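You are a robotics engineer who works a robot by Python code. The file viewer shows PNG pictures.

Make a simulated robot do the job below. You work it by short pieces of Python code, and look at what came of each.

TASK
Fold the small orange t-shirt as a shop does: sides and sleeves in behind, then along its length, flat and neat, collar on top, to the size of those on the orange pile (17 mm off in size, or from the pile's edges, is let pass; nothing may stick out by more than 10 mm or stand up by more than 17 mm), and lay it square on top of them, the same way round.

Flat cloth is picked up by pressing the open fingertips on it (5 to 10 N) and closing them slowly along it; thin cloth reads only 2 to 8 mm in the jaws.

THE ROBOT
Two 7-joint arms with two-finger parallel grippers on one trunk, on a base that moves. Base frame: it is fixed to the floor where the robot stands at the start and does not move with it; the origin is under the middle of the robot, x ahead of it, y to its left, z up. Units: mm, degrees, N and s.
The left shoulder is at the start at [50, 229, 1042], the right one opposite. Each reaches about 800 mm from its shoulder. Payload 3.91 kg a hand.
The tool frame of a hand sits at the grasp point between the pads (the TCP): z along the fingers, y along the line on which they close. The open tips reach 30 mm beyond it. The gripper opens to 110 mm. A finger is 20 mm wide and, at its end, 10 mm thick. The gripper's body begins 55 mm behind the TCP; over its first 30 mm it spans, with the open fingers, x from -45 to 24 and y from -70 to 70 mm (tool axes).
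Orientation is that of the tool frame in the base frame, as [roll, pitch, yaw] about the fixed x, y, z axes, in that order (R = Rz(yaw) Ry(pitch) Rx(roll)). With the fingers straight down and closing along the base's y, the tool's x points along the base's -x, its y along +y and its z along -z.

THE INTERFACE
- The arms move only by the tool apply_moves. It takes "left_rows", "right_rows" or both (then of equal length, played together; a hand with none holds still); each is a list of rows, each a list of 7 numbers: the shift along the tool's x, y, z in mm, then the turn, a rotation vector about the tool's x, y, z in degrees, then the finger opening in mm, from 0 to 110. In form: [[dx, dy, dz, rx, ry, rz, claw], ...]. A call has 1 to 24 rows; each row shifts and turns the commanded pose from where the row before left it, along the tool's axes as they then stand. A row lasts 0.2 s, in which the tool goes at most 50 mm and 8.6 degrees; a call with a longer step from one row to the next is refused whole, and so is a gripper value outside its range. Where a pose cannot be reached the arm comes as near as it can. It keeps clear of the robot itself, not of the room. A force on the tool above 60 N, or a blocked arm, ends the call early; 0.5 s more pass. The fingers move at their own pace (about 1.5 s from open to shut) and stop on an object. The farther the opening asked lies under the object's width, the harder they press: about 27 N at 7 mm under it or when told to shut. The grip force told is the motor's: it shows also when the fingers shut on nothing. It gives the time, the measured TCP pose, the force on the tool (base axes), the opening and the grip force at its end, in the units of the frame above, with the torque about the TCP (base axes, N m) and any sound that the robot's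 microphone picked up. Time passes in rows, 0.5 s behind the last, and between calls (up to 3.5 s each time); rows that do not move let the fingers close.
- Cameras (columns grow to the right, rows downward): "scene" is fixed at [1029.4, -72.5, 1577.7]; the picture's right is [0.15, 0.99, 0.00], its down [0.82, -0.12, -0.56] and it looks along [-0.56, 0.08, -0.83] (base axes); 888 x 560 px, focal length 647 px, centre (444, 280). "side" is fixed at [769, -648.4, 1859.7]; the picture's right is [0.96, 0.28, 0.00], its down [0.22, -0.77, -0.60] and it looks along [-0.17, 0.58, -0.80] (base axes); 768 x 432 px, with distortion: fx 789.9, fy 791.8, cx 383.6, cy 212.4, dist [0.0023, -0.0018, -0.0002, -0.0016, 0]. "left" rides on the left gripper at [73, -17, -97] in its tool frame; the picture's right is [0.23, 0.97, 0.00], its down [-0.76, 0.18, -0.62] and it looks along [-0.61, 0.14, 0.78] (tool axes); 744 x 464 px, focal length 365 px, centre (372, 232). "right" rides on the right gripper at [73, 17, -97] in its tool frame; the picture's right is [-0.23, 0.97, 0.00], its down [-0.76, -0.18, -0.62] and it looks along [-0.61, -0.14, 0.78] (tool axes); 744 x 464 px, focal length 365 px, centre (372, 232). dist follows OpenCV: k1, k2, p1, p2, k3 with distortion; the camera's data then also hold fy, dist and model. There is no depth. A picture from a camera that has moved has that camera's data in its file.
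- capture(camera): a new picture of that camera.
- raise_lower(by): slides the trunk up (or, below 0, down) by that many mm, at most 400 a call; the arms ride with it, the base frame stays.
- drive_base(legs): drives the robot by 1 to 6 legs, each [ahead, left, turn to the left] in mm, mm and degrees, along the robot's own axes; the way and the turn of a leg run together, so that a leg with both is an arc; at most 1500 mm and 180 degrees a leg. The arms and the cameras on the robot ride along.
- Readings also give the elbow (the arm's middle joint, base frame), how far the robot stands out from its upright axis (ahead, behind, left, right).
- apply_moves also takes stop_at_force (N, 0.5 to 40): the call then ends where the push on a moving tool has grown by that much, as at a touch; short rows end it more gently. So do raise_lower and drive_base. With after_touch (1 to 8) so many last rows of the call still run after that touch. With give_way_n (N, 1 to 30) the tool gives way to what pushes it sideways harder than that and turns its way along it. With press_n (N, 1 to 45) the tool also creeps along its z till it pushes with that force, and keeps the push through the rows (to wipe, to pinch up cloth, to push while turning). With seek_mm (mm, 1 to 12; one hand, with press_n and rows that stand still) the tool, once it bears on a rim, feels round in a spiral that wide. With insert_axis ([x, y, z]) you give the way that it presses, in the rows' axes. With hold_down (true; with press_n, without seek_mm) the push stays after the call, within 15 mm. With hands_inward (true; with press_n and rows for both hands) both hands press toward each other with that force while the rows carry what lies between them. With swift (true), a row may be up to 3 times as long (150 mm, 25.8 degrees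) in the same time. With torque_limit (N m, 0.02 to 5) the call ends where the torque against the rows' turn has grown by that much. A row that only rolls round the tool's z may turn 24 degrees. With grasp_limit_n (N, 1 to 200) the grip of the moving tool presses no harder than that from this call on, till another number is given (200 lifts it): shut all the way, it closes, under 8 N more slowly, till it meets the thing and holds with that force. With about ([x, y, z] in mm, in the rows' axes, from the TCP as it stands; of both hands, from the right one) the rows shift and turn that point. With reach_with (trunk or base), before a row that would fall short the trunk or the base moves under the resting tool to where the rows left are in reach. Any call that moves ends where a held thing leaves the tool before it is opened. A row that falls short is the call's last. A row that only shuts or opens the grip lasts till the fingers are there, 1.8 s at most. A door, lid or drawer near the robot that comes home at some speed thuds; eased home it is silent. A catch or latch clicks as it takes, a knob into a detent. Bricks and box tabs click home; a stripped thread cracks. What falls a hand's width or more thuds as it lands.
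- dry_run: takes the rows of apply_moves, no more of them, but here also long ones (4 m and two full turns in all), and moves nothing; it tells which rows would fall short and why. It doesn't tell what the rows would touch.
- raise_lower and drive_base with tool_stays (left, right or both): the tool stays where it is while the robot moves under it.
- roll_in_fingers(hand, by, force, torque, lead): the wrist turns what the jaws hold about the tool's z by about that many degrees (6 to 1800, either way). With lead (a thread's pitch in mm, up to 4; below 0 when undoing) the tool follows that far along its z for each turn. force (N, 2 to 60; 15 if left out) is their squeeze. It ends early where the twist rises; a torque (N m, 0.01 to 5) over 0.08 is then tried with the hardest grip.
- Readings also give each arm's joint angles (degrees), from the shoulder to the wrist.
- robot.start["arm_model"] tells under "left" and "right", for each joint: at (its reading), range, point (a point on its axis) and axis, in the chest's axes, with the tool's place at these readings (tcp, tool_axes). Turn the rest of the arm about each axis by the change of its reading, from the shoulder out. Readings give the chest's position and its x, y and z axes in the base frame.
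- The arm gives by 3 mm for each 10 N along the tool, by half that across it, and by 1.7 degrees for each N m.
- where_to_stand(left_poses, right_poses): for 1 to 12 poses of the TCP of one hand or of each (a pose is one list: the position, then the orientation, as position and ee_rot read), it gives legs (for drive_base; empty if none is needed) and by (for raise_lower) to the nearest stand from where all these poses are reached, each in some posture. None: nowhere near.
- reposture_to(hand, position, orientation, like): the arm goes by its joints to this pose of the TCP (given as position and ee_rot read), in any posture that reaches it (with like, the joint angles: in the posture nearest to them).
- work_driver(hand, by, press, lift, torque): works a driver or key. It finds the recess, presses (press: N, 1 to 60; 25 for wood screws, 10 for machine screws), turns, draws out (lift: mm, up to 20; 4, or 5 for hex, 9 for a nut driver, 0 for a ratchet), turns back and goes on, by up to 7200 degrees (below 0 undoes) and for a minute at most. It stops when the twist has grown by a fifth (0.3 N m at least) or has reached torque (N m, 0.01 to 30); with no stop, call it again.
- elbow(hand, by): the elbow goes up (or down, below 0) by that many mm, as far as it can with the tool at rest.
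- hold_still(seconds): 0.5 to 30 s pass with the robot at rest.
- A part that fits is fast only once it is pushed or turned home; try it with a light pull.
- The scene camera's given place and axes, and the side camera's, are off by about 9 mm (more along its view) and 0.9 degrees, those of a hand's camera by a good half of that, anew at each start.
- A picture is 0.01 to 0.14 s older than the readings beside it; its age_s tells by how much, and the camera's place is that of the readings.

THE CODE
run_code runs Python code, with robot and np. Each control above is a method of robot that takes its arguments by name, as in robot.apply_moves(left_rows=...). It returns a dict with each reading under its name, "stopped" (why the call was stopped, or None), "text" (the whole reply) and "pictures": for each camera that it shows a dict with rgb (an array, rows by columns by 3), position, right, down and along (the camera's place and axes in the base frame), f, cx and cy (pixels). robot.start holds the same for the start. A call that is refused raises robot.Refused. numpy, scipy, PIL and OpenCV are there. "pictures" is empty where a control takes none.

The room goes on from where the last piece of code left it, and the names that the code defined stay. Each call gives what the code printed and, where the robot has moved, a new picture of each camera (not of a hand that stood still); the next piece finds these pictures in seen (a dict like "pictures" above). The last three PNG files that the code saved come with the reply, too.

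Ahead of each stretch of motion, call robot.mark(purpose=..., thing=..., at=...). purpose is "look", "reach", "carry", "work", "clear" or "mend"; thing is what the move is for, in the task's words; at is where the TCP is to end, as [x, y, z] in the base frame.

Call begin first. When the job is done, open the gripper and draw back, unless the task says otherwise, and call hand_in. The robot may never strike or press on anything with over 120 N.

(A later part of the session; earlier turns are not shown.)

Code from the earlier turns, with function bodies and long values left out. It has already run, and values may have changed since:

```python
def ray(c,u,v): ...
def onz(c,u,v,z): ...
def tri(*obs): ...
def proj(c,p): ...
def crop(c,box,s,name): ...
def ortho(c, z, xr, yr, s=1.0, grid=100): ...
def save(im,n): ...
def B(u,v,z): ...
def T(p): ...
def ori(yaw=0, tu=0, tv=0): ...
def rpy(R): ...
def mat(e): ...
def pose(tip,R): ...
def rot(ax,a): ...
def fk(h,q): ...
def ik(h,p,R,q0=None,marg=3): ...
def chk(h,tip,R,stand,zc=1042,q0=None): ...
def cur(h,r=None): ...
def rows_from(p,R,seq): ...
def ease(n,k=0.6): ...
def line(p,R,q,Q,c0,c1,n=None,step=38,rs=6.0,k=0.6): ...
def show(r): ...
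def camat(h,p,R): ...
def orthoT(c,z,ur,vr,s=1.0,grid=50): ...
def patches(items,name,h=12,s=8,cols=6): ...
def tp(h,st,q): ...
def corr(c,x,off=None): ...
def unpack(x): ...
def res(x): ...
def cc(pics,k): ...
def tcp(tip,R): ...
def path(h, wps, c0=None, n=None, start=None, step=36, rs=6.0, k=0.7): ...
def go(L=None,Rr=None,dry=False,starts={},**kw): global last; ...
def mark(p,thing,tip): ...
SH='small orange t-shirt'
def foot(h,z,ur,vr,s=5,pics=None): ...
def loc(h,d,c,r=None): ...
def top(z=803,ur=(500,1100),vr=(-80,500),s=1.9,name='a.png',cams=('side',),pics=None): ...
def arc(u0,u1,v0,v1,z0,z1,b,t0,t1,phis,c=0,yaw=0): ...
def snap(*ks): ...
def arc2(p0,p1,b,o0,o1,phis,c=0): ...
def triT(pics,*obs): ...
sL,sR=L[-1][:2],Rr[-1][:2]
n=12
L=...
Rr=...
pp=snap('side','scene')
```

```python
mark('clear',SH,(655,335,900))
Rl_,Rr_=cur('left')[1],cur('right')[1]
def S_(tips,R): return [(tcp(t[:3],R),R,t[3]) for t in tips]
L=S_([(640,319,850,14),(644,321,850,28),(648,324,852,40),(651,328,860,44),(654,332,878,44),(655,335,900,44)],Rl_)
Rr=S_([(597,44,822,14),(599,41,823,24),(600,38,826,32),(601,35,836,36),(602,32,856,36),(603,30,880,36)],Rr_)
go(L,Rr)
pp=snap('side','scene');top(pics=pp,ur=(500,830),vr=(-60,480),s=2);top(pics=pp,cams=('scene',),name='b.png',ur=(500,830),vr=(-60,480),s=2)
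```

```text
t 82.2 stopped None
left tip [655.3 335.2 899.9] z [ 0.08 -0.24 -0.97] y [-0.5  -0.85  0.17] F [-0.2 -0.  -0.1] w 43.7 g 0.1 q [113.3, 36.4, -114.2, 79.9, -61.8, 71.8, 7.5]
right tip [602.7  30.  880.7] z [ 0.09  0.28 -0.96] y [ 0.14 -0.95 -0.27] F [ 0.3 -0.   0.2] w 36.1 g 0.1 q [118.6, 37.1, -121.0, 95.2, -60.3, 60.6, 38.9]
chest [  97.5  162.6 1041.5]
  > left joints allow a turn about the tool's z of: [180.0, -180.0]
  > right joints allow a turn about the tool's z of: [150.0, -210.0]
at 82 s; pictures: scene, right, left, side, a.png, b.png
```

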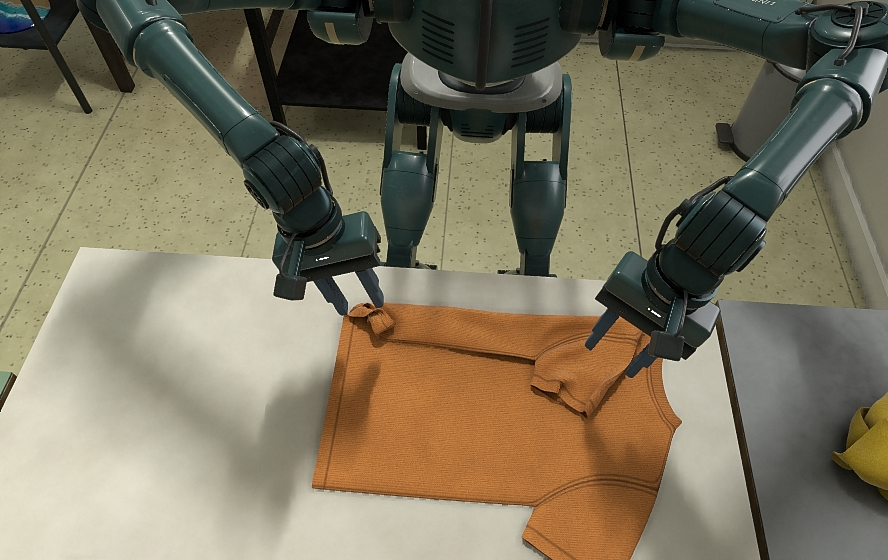

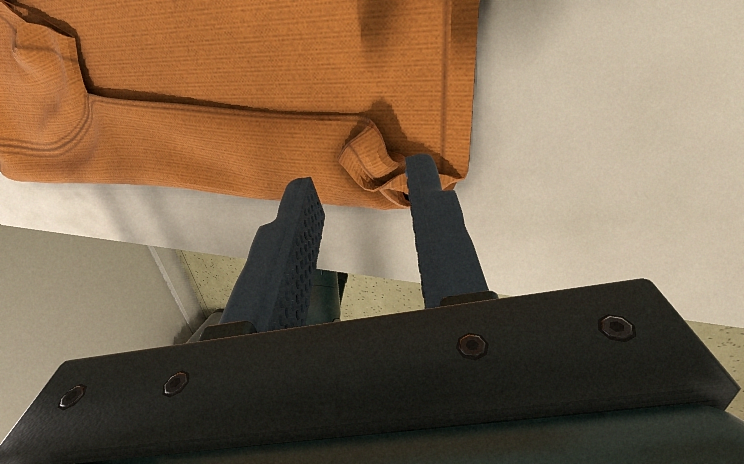

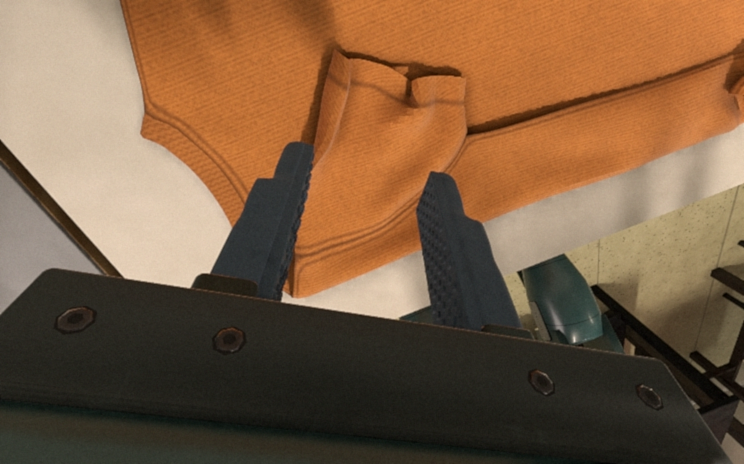

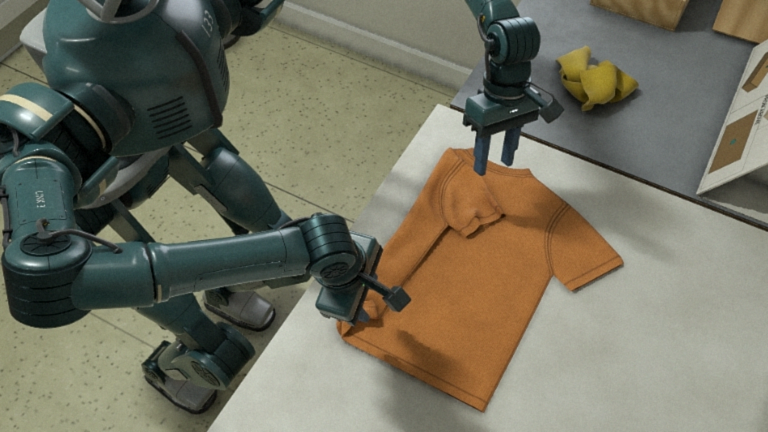

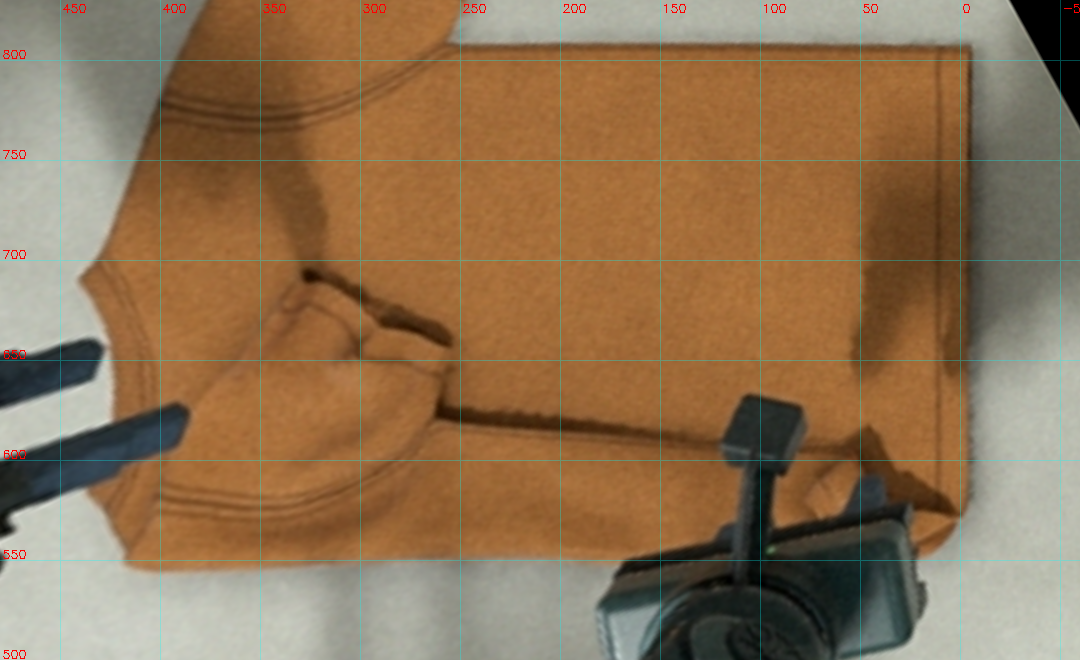

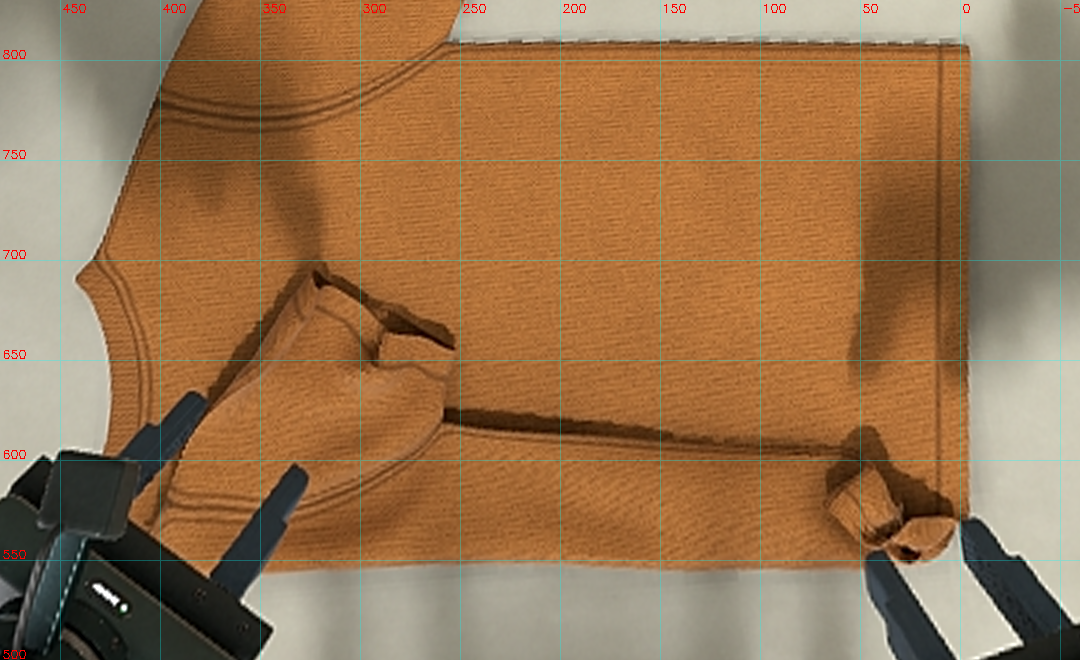

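```python
P8=dict(seen)
crop(seen['right'],(310,90,490,230),6,'a.png')
crop(seen['left'],(280,30,500,220),5,'b.png')
crop(seen['scene'],(330,285,420,355),12,'c.png')
```

```text
at 82 s; pictures: a.png, b.png, c.png
```

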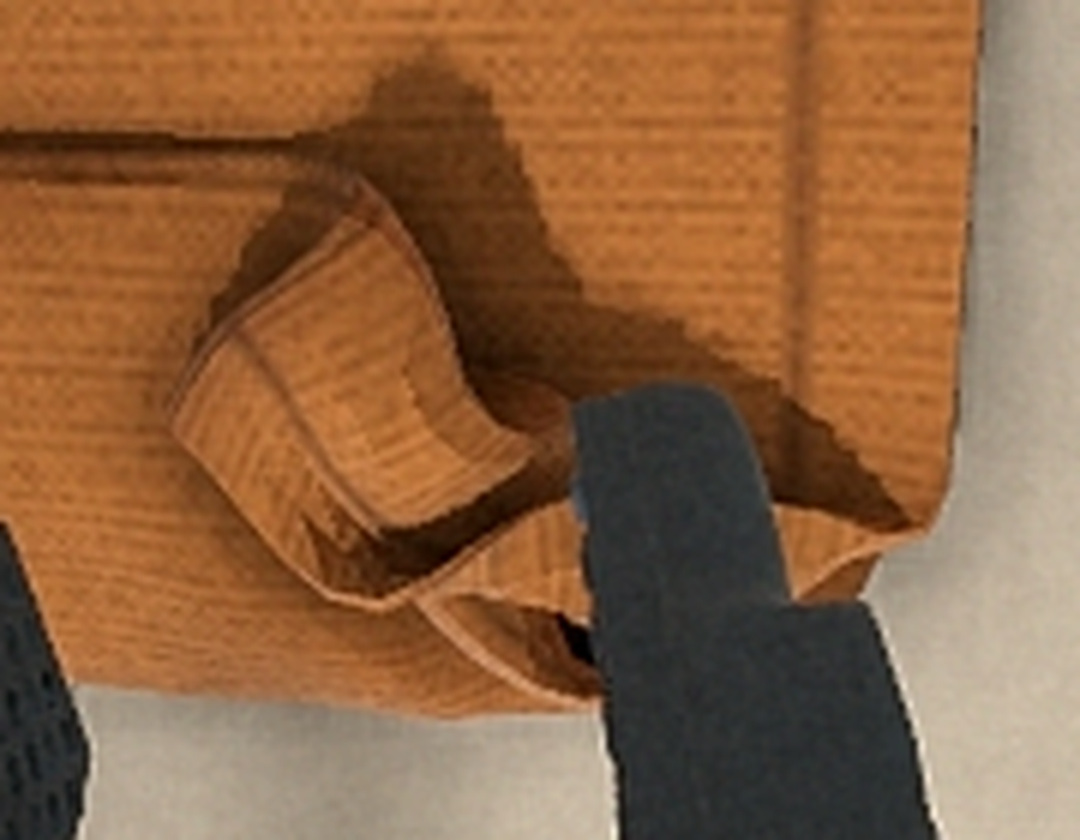

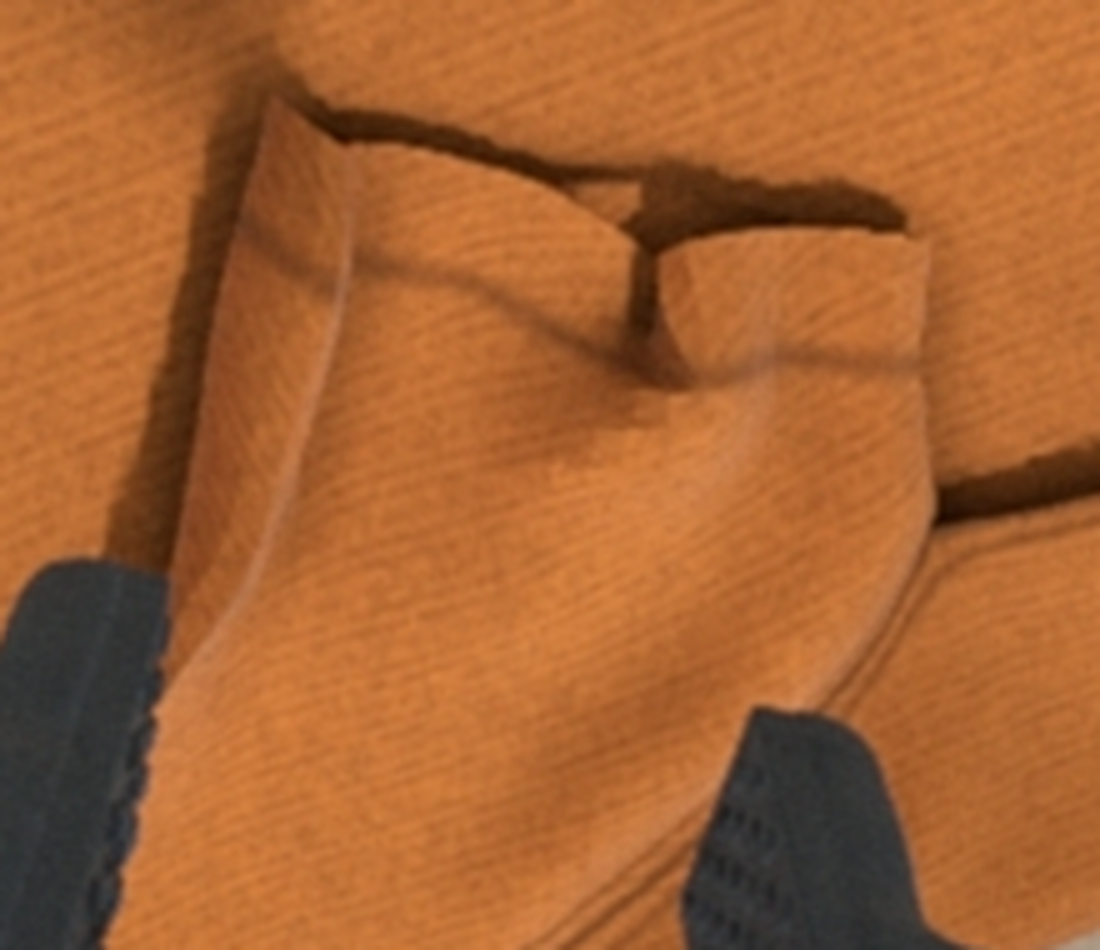

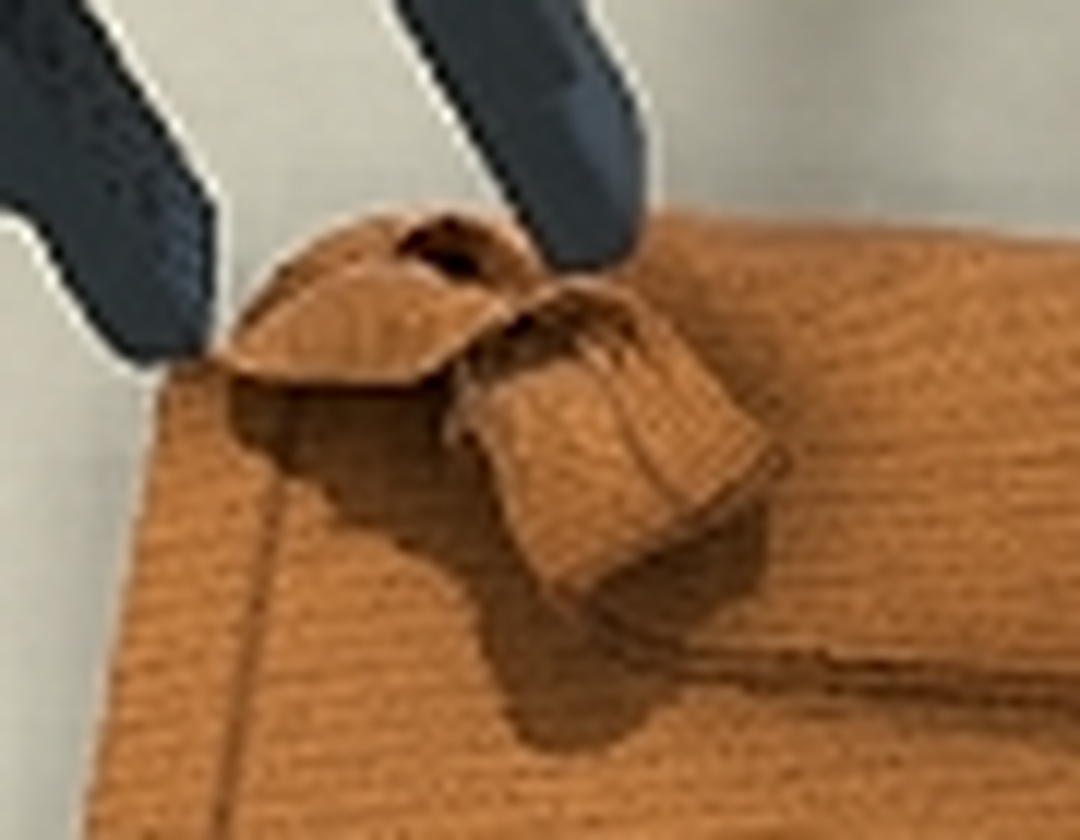

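```python
print('corner',triT(P8,('right',338,159.2),('scene',395.8,323.3)))
print('crease',triT(P8,('right',370,120),('scene',377.9,335.4)))
print('hem top',triT(P8,('right',380,189),('scene',372.5,310.4)))
print('loop',triT(P8,('right',310+535/6,90+440/6),('scene',330+455/12,285+420/12)))
crop(seen['scene'],(515,320,655,430),8,'a.png')
crop(seen['side'],(425,140,525,250),9,'b.png')
```

```text
corner (array([583.9,  69.6, 809.3]), [1.7, 1.7])
crease (array([607.5,  47.3, 812. ]), [3.4, 3.4])
hem top (array([574.8,  38.3, 825.6]), [0.7, 0.7])
loop (array([582.8,  31.2, 810.1]), [2.2, 2.2])
at 82 s; pictures: a.png, b.png
```

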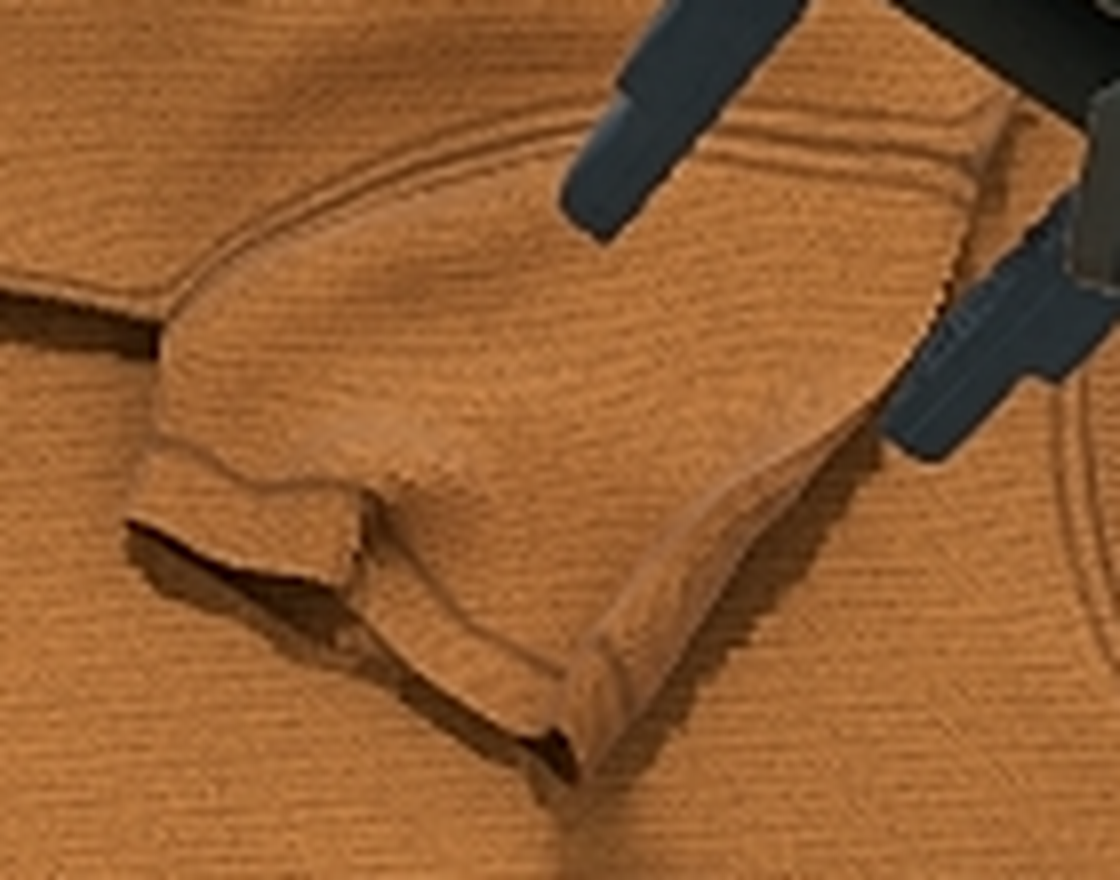

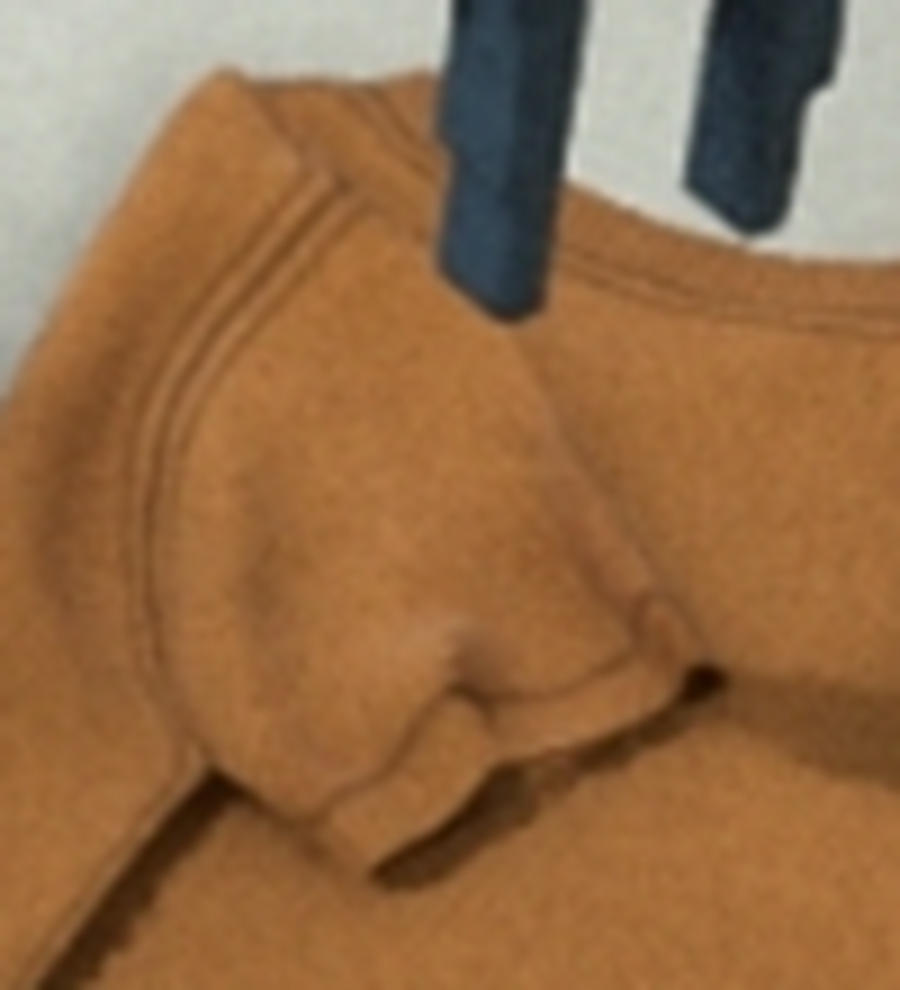

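```python
mark('mend',SH,(640,258,809))
n=11
L=path('left',[((640,270,850),ori(100,0,-3),20),((636,252,822),ori(82,0,0),14),((640,258,809.5),ori(80,0,0),14)],n=n,k=0.6)
Rr=path('right',[((588,85,850),ori(-118,1,5),20),((582,103,822),ori(-96,0,0),14),((583,96,807.5),ori(-95,0,0),14)],n=n,k=0.6)
go(L,Rr)
mark('mend',SH,(702,368,812))
n=12
L=path('left',[((668,310,809),ori(80),14),((696,358,809),ori(80),14),((703,370,818),ori(82),14)],n=n,k=0.3,c0=14)
Rr=path('right',[((592,50,807.5),ori(-95),14),((608,-10,807),ori(-95),14),((611,-24,816),ori(-94),14)],n=n,k=0.3,c0=14)
go(L,Rr)
pp=snap('side','scene');top(pics=pp,ur=(500,830),vr=(-60,480),s=2);top(pics=pp,cams=('scene',),name='b.png',ur=(500,830),vr=(-60,480),s=2)
```

```text
Traceback (most recent call last):
  File "code49", line 6, in <module>
    go(L,Rr)
    ~~^^^^^^
  File "code16", line 22, in go
    last=robot.apply_moves(**a,**kw);show(last);return True
Refused: row 4 steps farther than a row can; nothing moved
at 82 s; pictures: scene, side
```

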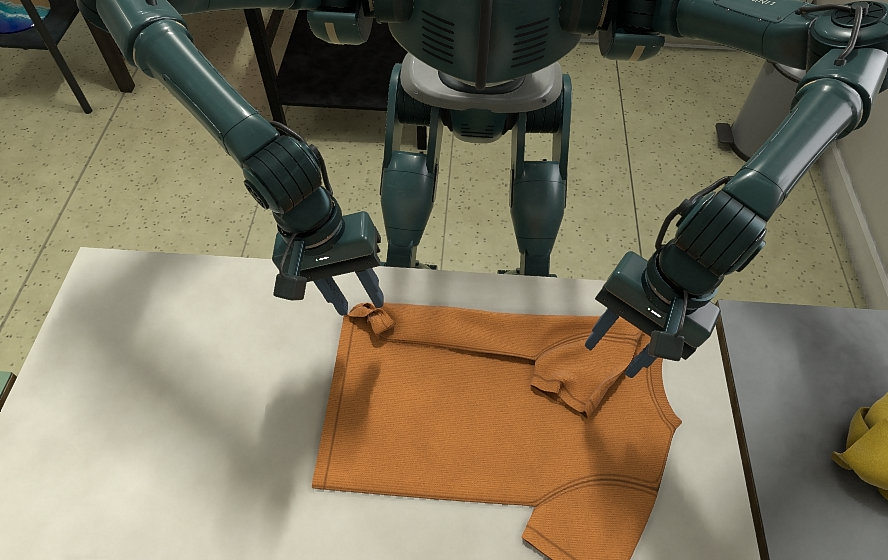

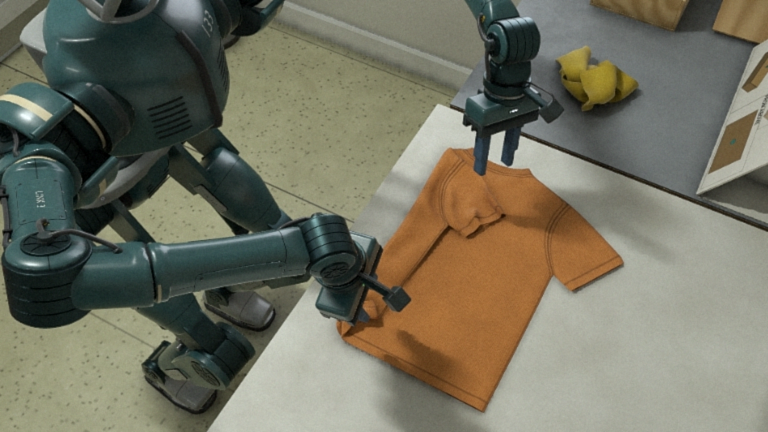

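```python
from scipy.spatial import cKDTree
def hpts(h,w=110):
    g=lambda xs,ys,zs:np.array([[x,y,z] for x in xs for y in ys for z in zs],float)
    ls=np.linspace;sg=-1 if h=='left' else 1
    P=[g(ls(-45,24,6),ls(-70,70,9),ls(-115,-55,5)),g(ls(-62,-45,2),ls(-20,20,3),ls(-115,-60,4)),g(ls(55,95,4),ls(-20,20,4)+17*sg,ls(-125,-85,4))]
    P.append(np.array([[45*np.cos(a),45*np.sin(a),z] for a in ls(0,6.28,12) for z in ls(-230,-115,7)]))
    for s_ in(1,-1): P.append(g(ls(-10,10,3),s_*(w/2+ls(0,10,2)),ls(10,30,3)));P.append(g(ls(-10,10,3),s_*(w/2+ls(0,17,2)),ls(-55,10,5)))
    return np.vstack(P)
def gap(L,Rr):
    out=[]
    for (p,R,c),(q,Q,d) in zip(L,Rr):
        out.append(cKDTree(hpts('left',c)@R.T+p).query(hpts('right',d)@Q.T+q)[0].min())
    return np.array(out).round()
def lowest(h,seq): return np.array([(hpts(h,c)@R.T+p)[:,2].min() for p,R,c in seq]).round(1)
def maxstep(h,seq,start=None):
    r=np.array(rows_from(*(start or cur(h)),seq));return np.linalg.norm(r[:,:3],axis=1).max().round(1),np.linalg.norm(r[:,3:6],axis=1).max().round(1)
Rr=path('right',[((588,85,850),ori(-118,1,5),20),((582,101,822),ori(-97,0,0),14),((583,95,807.5),ori(-95,0,0),14)],n=14,k=0.4)
Rr+=path('right',[((592,50,807.5),ori(-95),14),((608,-10,807),ori(-95),14),((611,-24,816),ori(-94),14)],n=10,k=0.3,c0=14,start=Rr[-1][:2])
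L=path('left',[((650,325,885),ori(112,0,-6),25),((636,256,824),ori(82,0,0),14),((640,260,809.5),ori(80,0,0),14)],n=24,k=0.9)
print(gap(L,Rr),maxstep('left',L),maxstep('right',Rr))
if gap(L,Rr).min()>18:
    mark('mend',SH,(611,-24,816))
    go(L,Rr)
    mark('mend',SH,(702,368,812))
    L=path('left',[((668,310,809),ori(80),14),((696,358,809),ori(80),14),((703,370,818),ori(82),14)],n=10,k=0.3,c0=14)
    go(L)
    pp=snap('side','scene');top(pics=pp,ur=(500,830),vr=(-60,480),s=2);top(pics=pp,cams=('scene',),name='b.png',ur=(500,830),vr=(-60,480),s=2)
```

```text
[206. 199. 193. 187. 182. 179. 164. 146. 131. 118. 105.  90.  79.  76.  63.  50.  40.  38.  43.  52.  62.  72.  84.  92.] (np.float64(15.5), np.float64(4.6)) (np.float64(18.4), np.float64(7.0))
t 87.8 stopped None
left tip [639.8 260.3 809.2] z [-0.    0.01 -1.  ] y [-0.98  0.18  0.  ] F [ 0.5 -0.3  0.2] w 14.7 g 0.0 q [102.5, 19.1, -113.0, 74.6, -73.2, 75.8, -49.1]
right tip [610.6 -24.6 815.3] z [ 0. -0. -1.] y [ 1.   -0.07  0.  ] F [ 0.6  0.5 -0.3] w 13.8 g 0.0 q [108.9, 33.5, -119.4, 88.3, -73.3, 72.6, -37.8]
chest [  97.4  162.7 1042. ]
  > left joints allow a turn about the tool's z of: [120.0, -230.0]
  > right joints allow a turn about the tool's z of: [220.0, -130.0]
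t 90.2 stopped None
left tip [701.6 370.6 818. ] z [ 0.   -0.01 -1.  ] y [-0.99  0.14 -0.  ] F [ 0.2 -0.3  0.1] w 14.7 g 0.1 q [99.7, 24.9, -111.8, 57.7, -72.5, 79.9, -68.0]
right tip [610.6 -24.5 815.3] z [ 0. -0. -1.] y [ 1.   -0.07  0.  ] F [ 0.5  0.5 -0.3] w 13.8 g 0.0 q [108.9, 33.5, -119.4, 88.3, -73.3, 72.6, -37.8]
chest [  97.3  162.7 1042. ]
  > left joints allow a turn about the tool's z of: [100.0, -250.0]
at 90 s; pictures: scene, right, left, side, a.png, b.png
```

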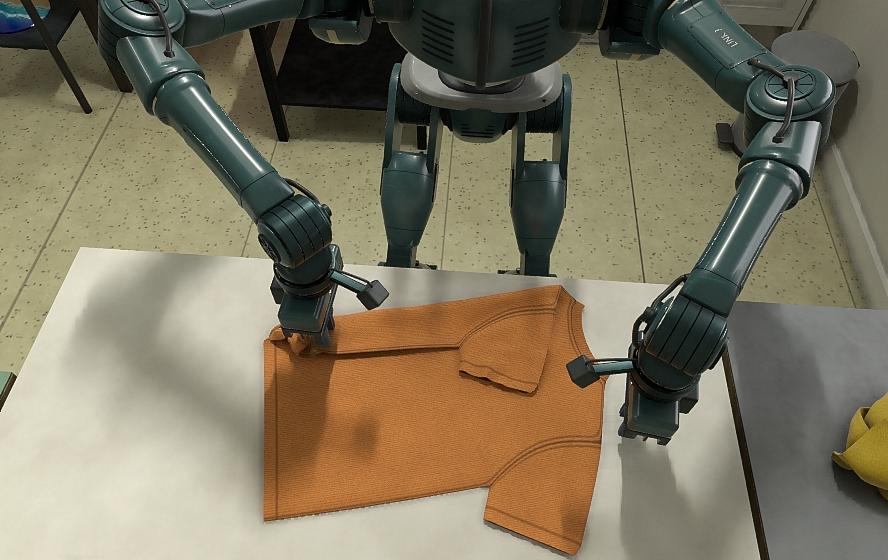

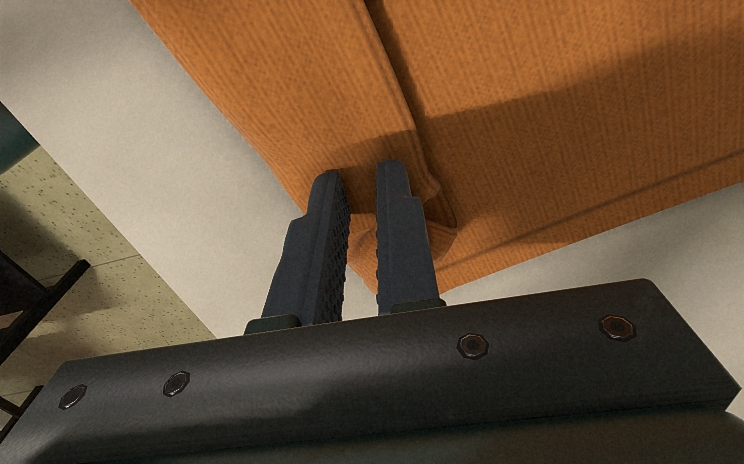

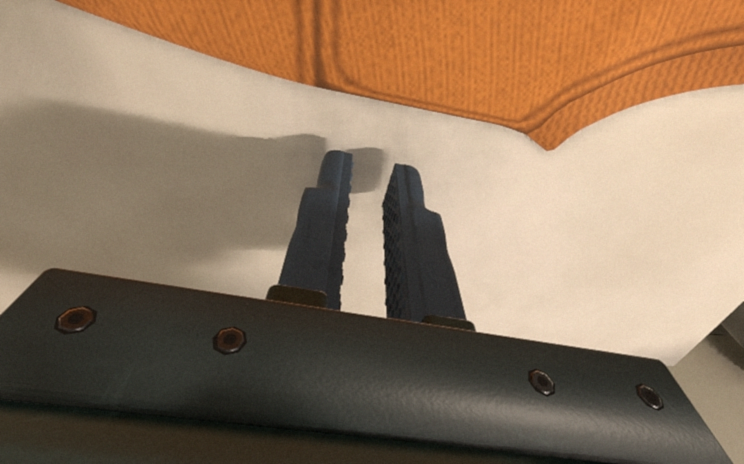

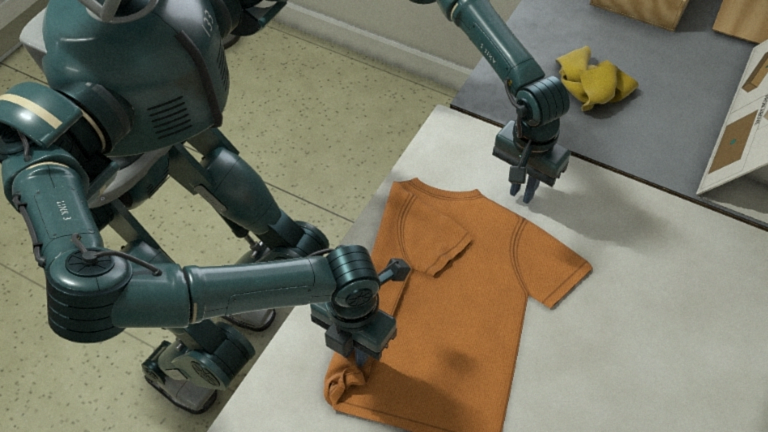

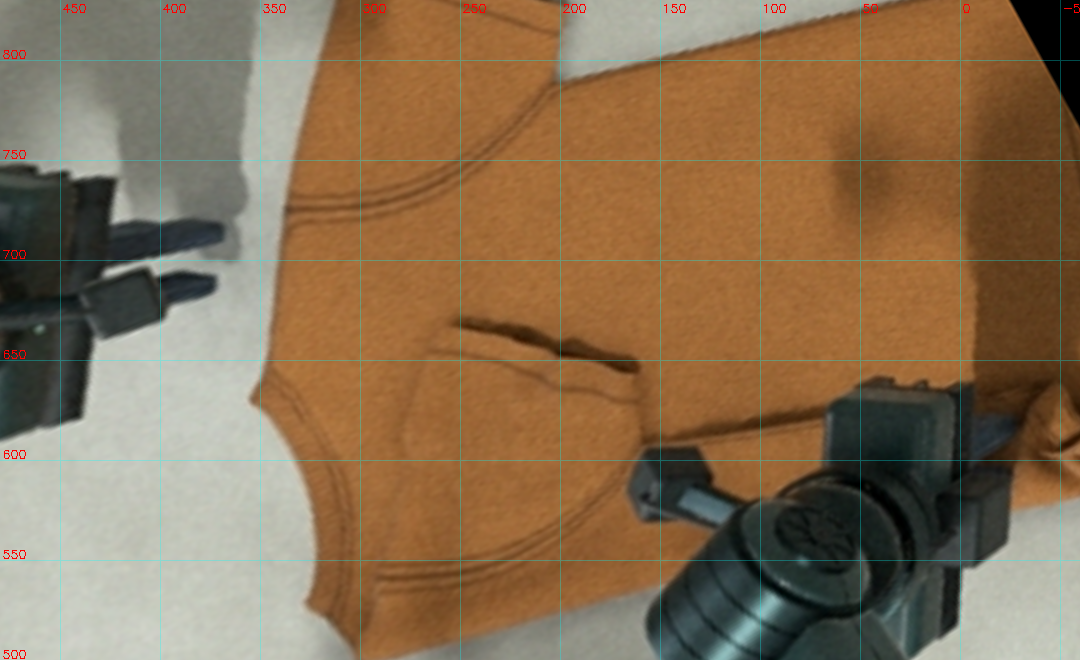

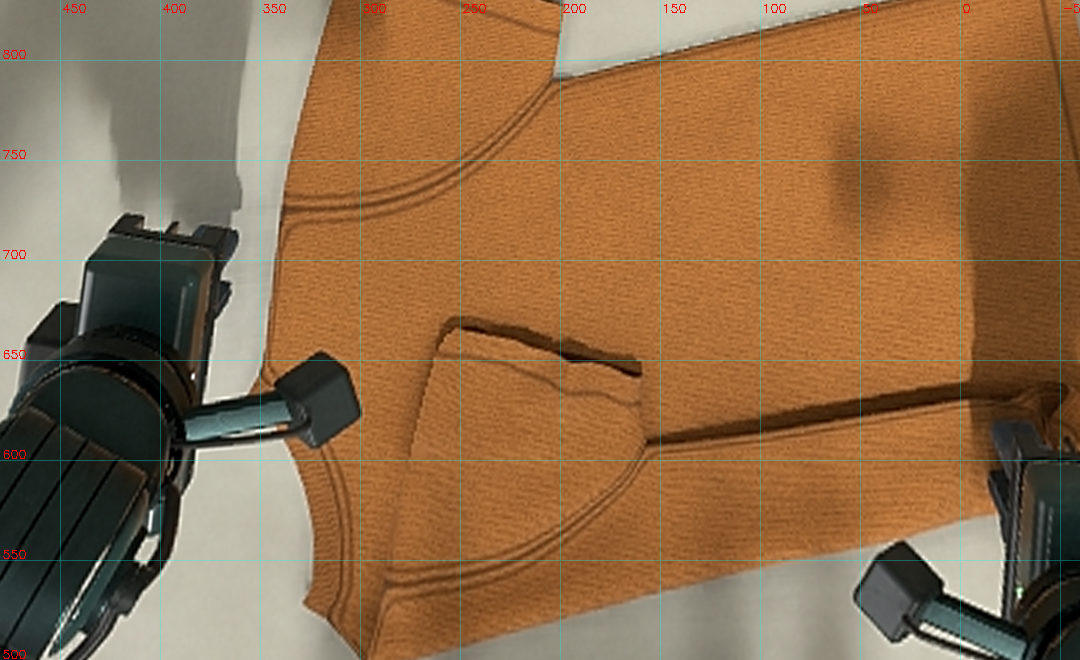

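```python
P9=dict(seen)
top(ur=(460,900),vr=(-160,400),s=2,cams=('scene',))
crop(seen['side'],(305,335,400,425),10,'b.png')
crop(seen['right'],(300,130,500,320),5,'c.png')
```

```text
at 90 s; pictures: a.png, b.png, c.png
```

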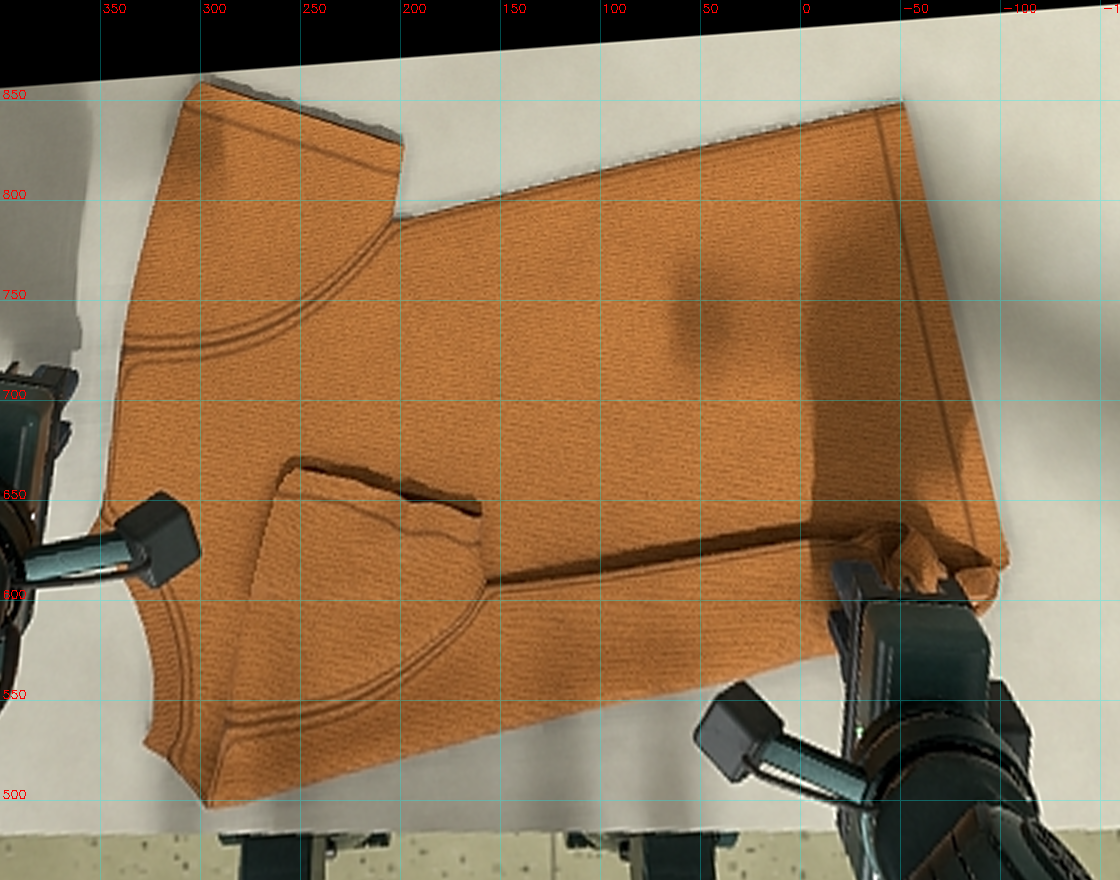

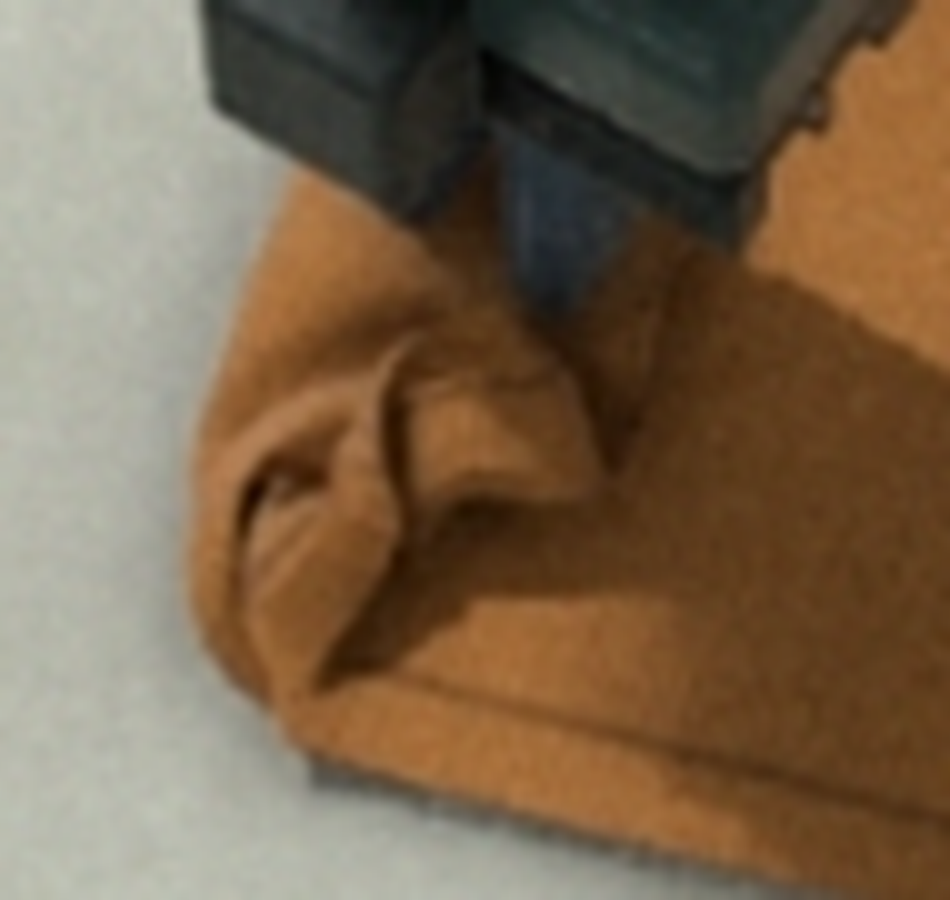

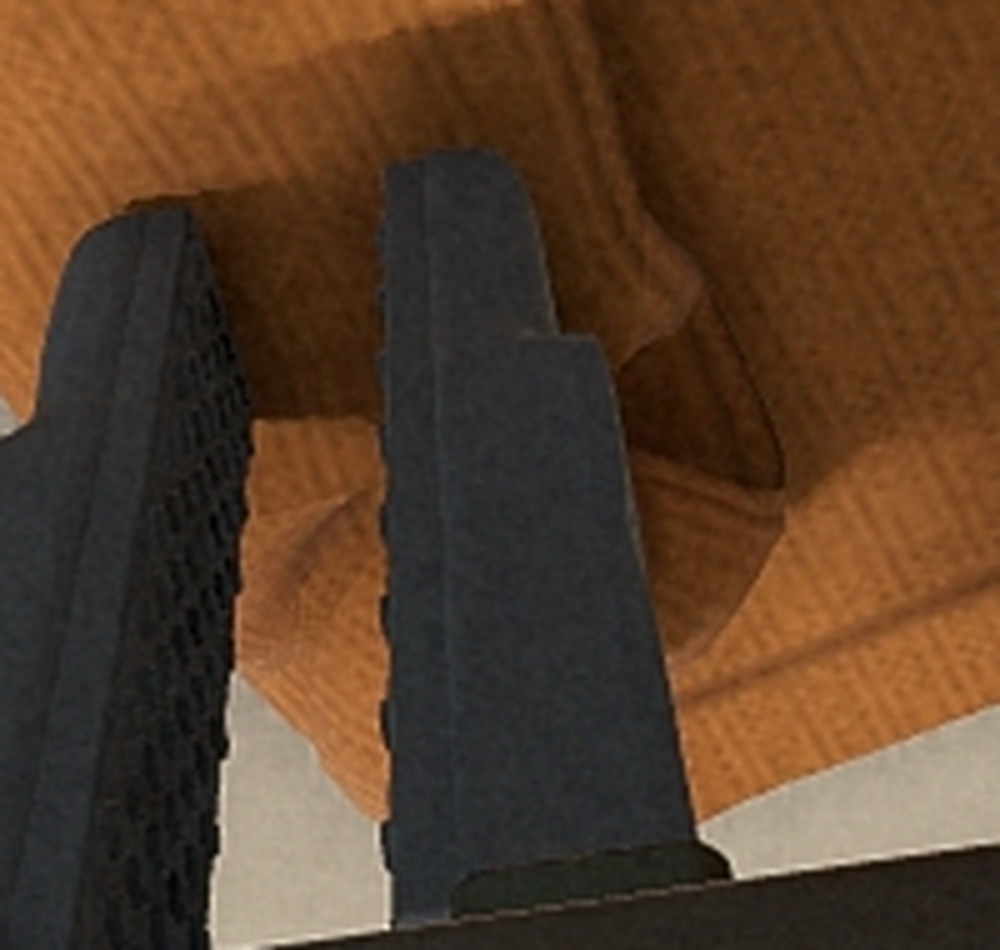

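```python
mark('mend',SH,(588,222,806))
L=path('left',[((670,330,835),ori(82),14),((600,238,832),ori(80),14),((588,222,814),ori(80),14)],n=9,k=0.6)
print(gap(L,[(*cur('right'),14)]*len(L)))
go(L)
last=robot.apply_moves(left_rows=[[0,0,3,0,0,0,14]]+[[0,0,0,0,0,0,14]]*4,press_n=4,hold_down=True);show(last)
mark('mend',SH,(642,-122,814))
Rr=path('right',[((610,-27,808.5),ori(-94),14),((622,-62,808),ori(-90),14),((638,-108,807),ori(-85),14),((642,-122,814),ori(-85),14)],n=12,k=0.3,c0=14)
go(None,Rr)
pp=snap('side','scene');top(ur=(460,900),vr=(-160,400),s=2,cams=('scene',),pics=pp);crop(pp['side'],(295,335,390,425),10,'b.png')
```

```text
[202. 186. 165. 140. 114.  90.  71.  58.  51.]
t 92.5 stopped None
left tip [588.9 220.9 812.6] z [ 0.01  0.   -1.  ] y [-0.98  0.17 -0.01] F [0.1 0.2 0.1] w 14.7 g 0.1 q [105.6, 18.1, -113.7, 86.6, -73.8, 72.9, -36.5]
right tip [610.7 -24.4 815.3] z [ 0. -0. -1.] y [ 1.   -0.07  0.  ] F [ 0.5 -0.1 -0.3] w 13.8 g 0.0 q [108.9, 33.5, -119.4, 88.3, -73.3, 72.5, -37.8]
chest [  97.4  162.7 1042.4]
  > left joints allow a turn about the tool's z of: [130.0, -220.0]
t 93.6 stopped None
left tip [589.4 220.8 805.9] z [ 0.01  0.   -1.  ] y [-0.98  0.17 -0.01] F [0.2 0.4 4.3] w 14.3 g 0.1 q [104.9, 18.0, -113.9, 86.4, -74.3, 72.2, -36.4]
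right tip [610.5 -24.5 815.4] z [ 0. -0. -1.] y [ 1.   -0.07  0.  ] F [ 0.4 -0.  -0.2] w 13.8 g 0.1 q [108.9, 33.5, -119.4, 88.3, -73.3, 72.5, -37.8]
chest [  97.1  162.6 1042.4]
  > left joints allow a turn about the tool's z of: [130.0, -220.0]
t 96.6 stopped None
left tip [589.4 220.7 805.9] z [ 0.01  0.   -1.  ] y [-0.98  0.17 -0.01] F [0.2 0.4 4.1] w 14.3 g 0.1 q [105.0, 18.0, -113.9, 86.4, -74.3, 72.3, -36.5]
right tip [ 643.  -121.6  814.3] z [-0.01  0.   -1.  ] y [ 1.    0.09 -0.01] F [ 0.   0.  -0.2] w 13.8 g 0.0 q [107.1, 40.5, -119.9, 77.3, -72.4, 75.5, -64.2]
chest [  97.2  162.7 1041.5]
  > right joints allow a turn about the tool's z of: [240.0, -110.0]
at 97 s; pictures: scene, right, left, side, a.png, b.png
```

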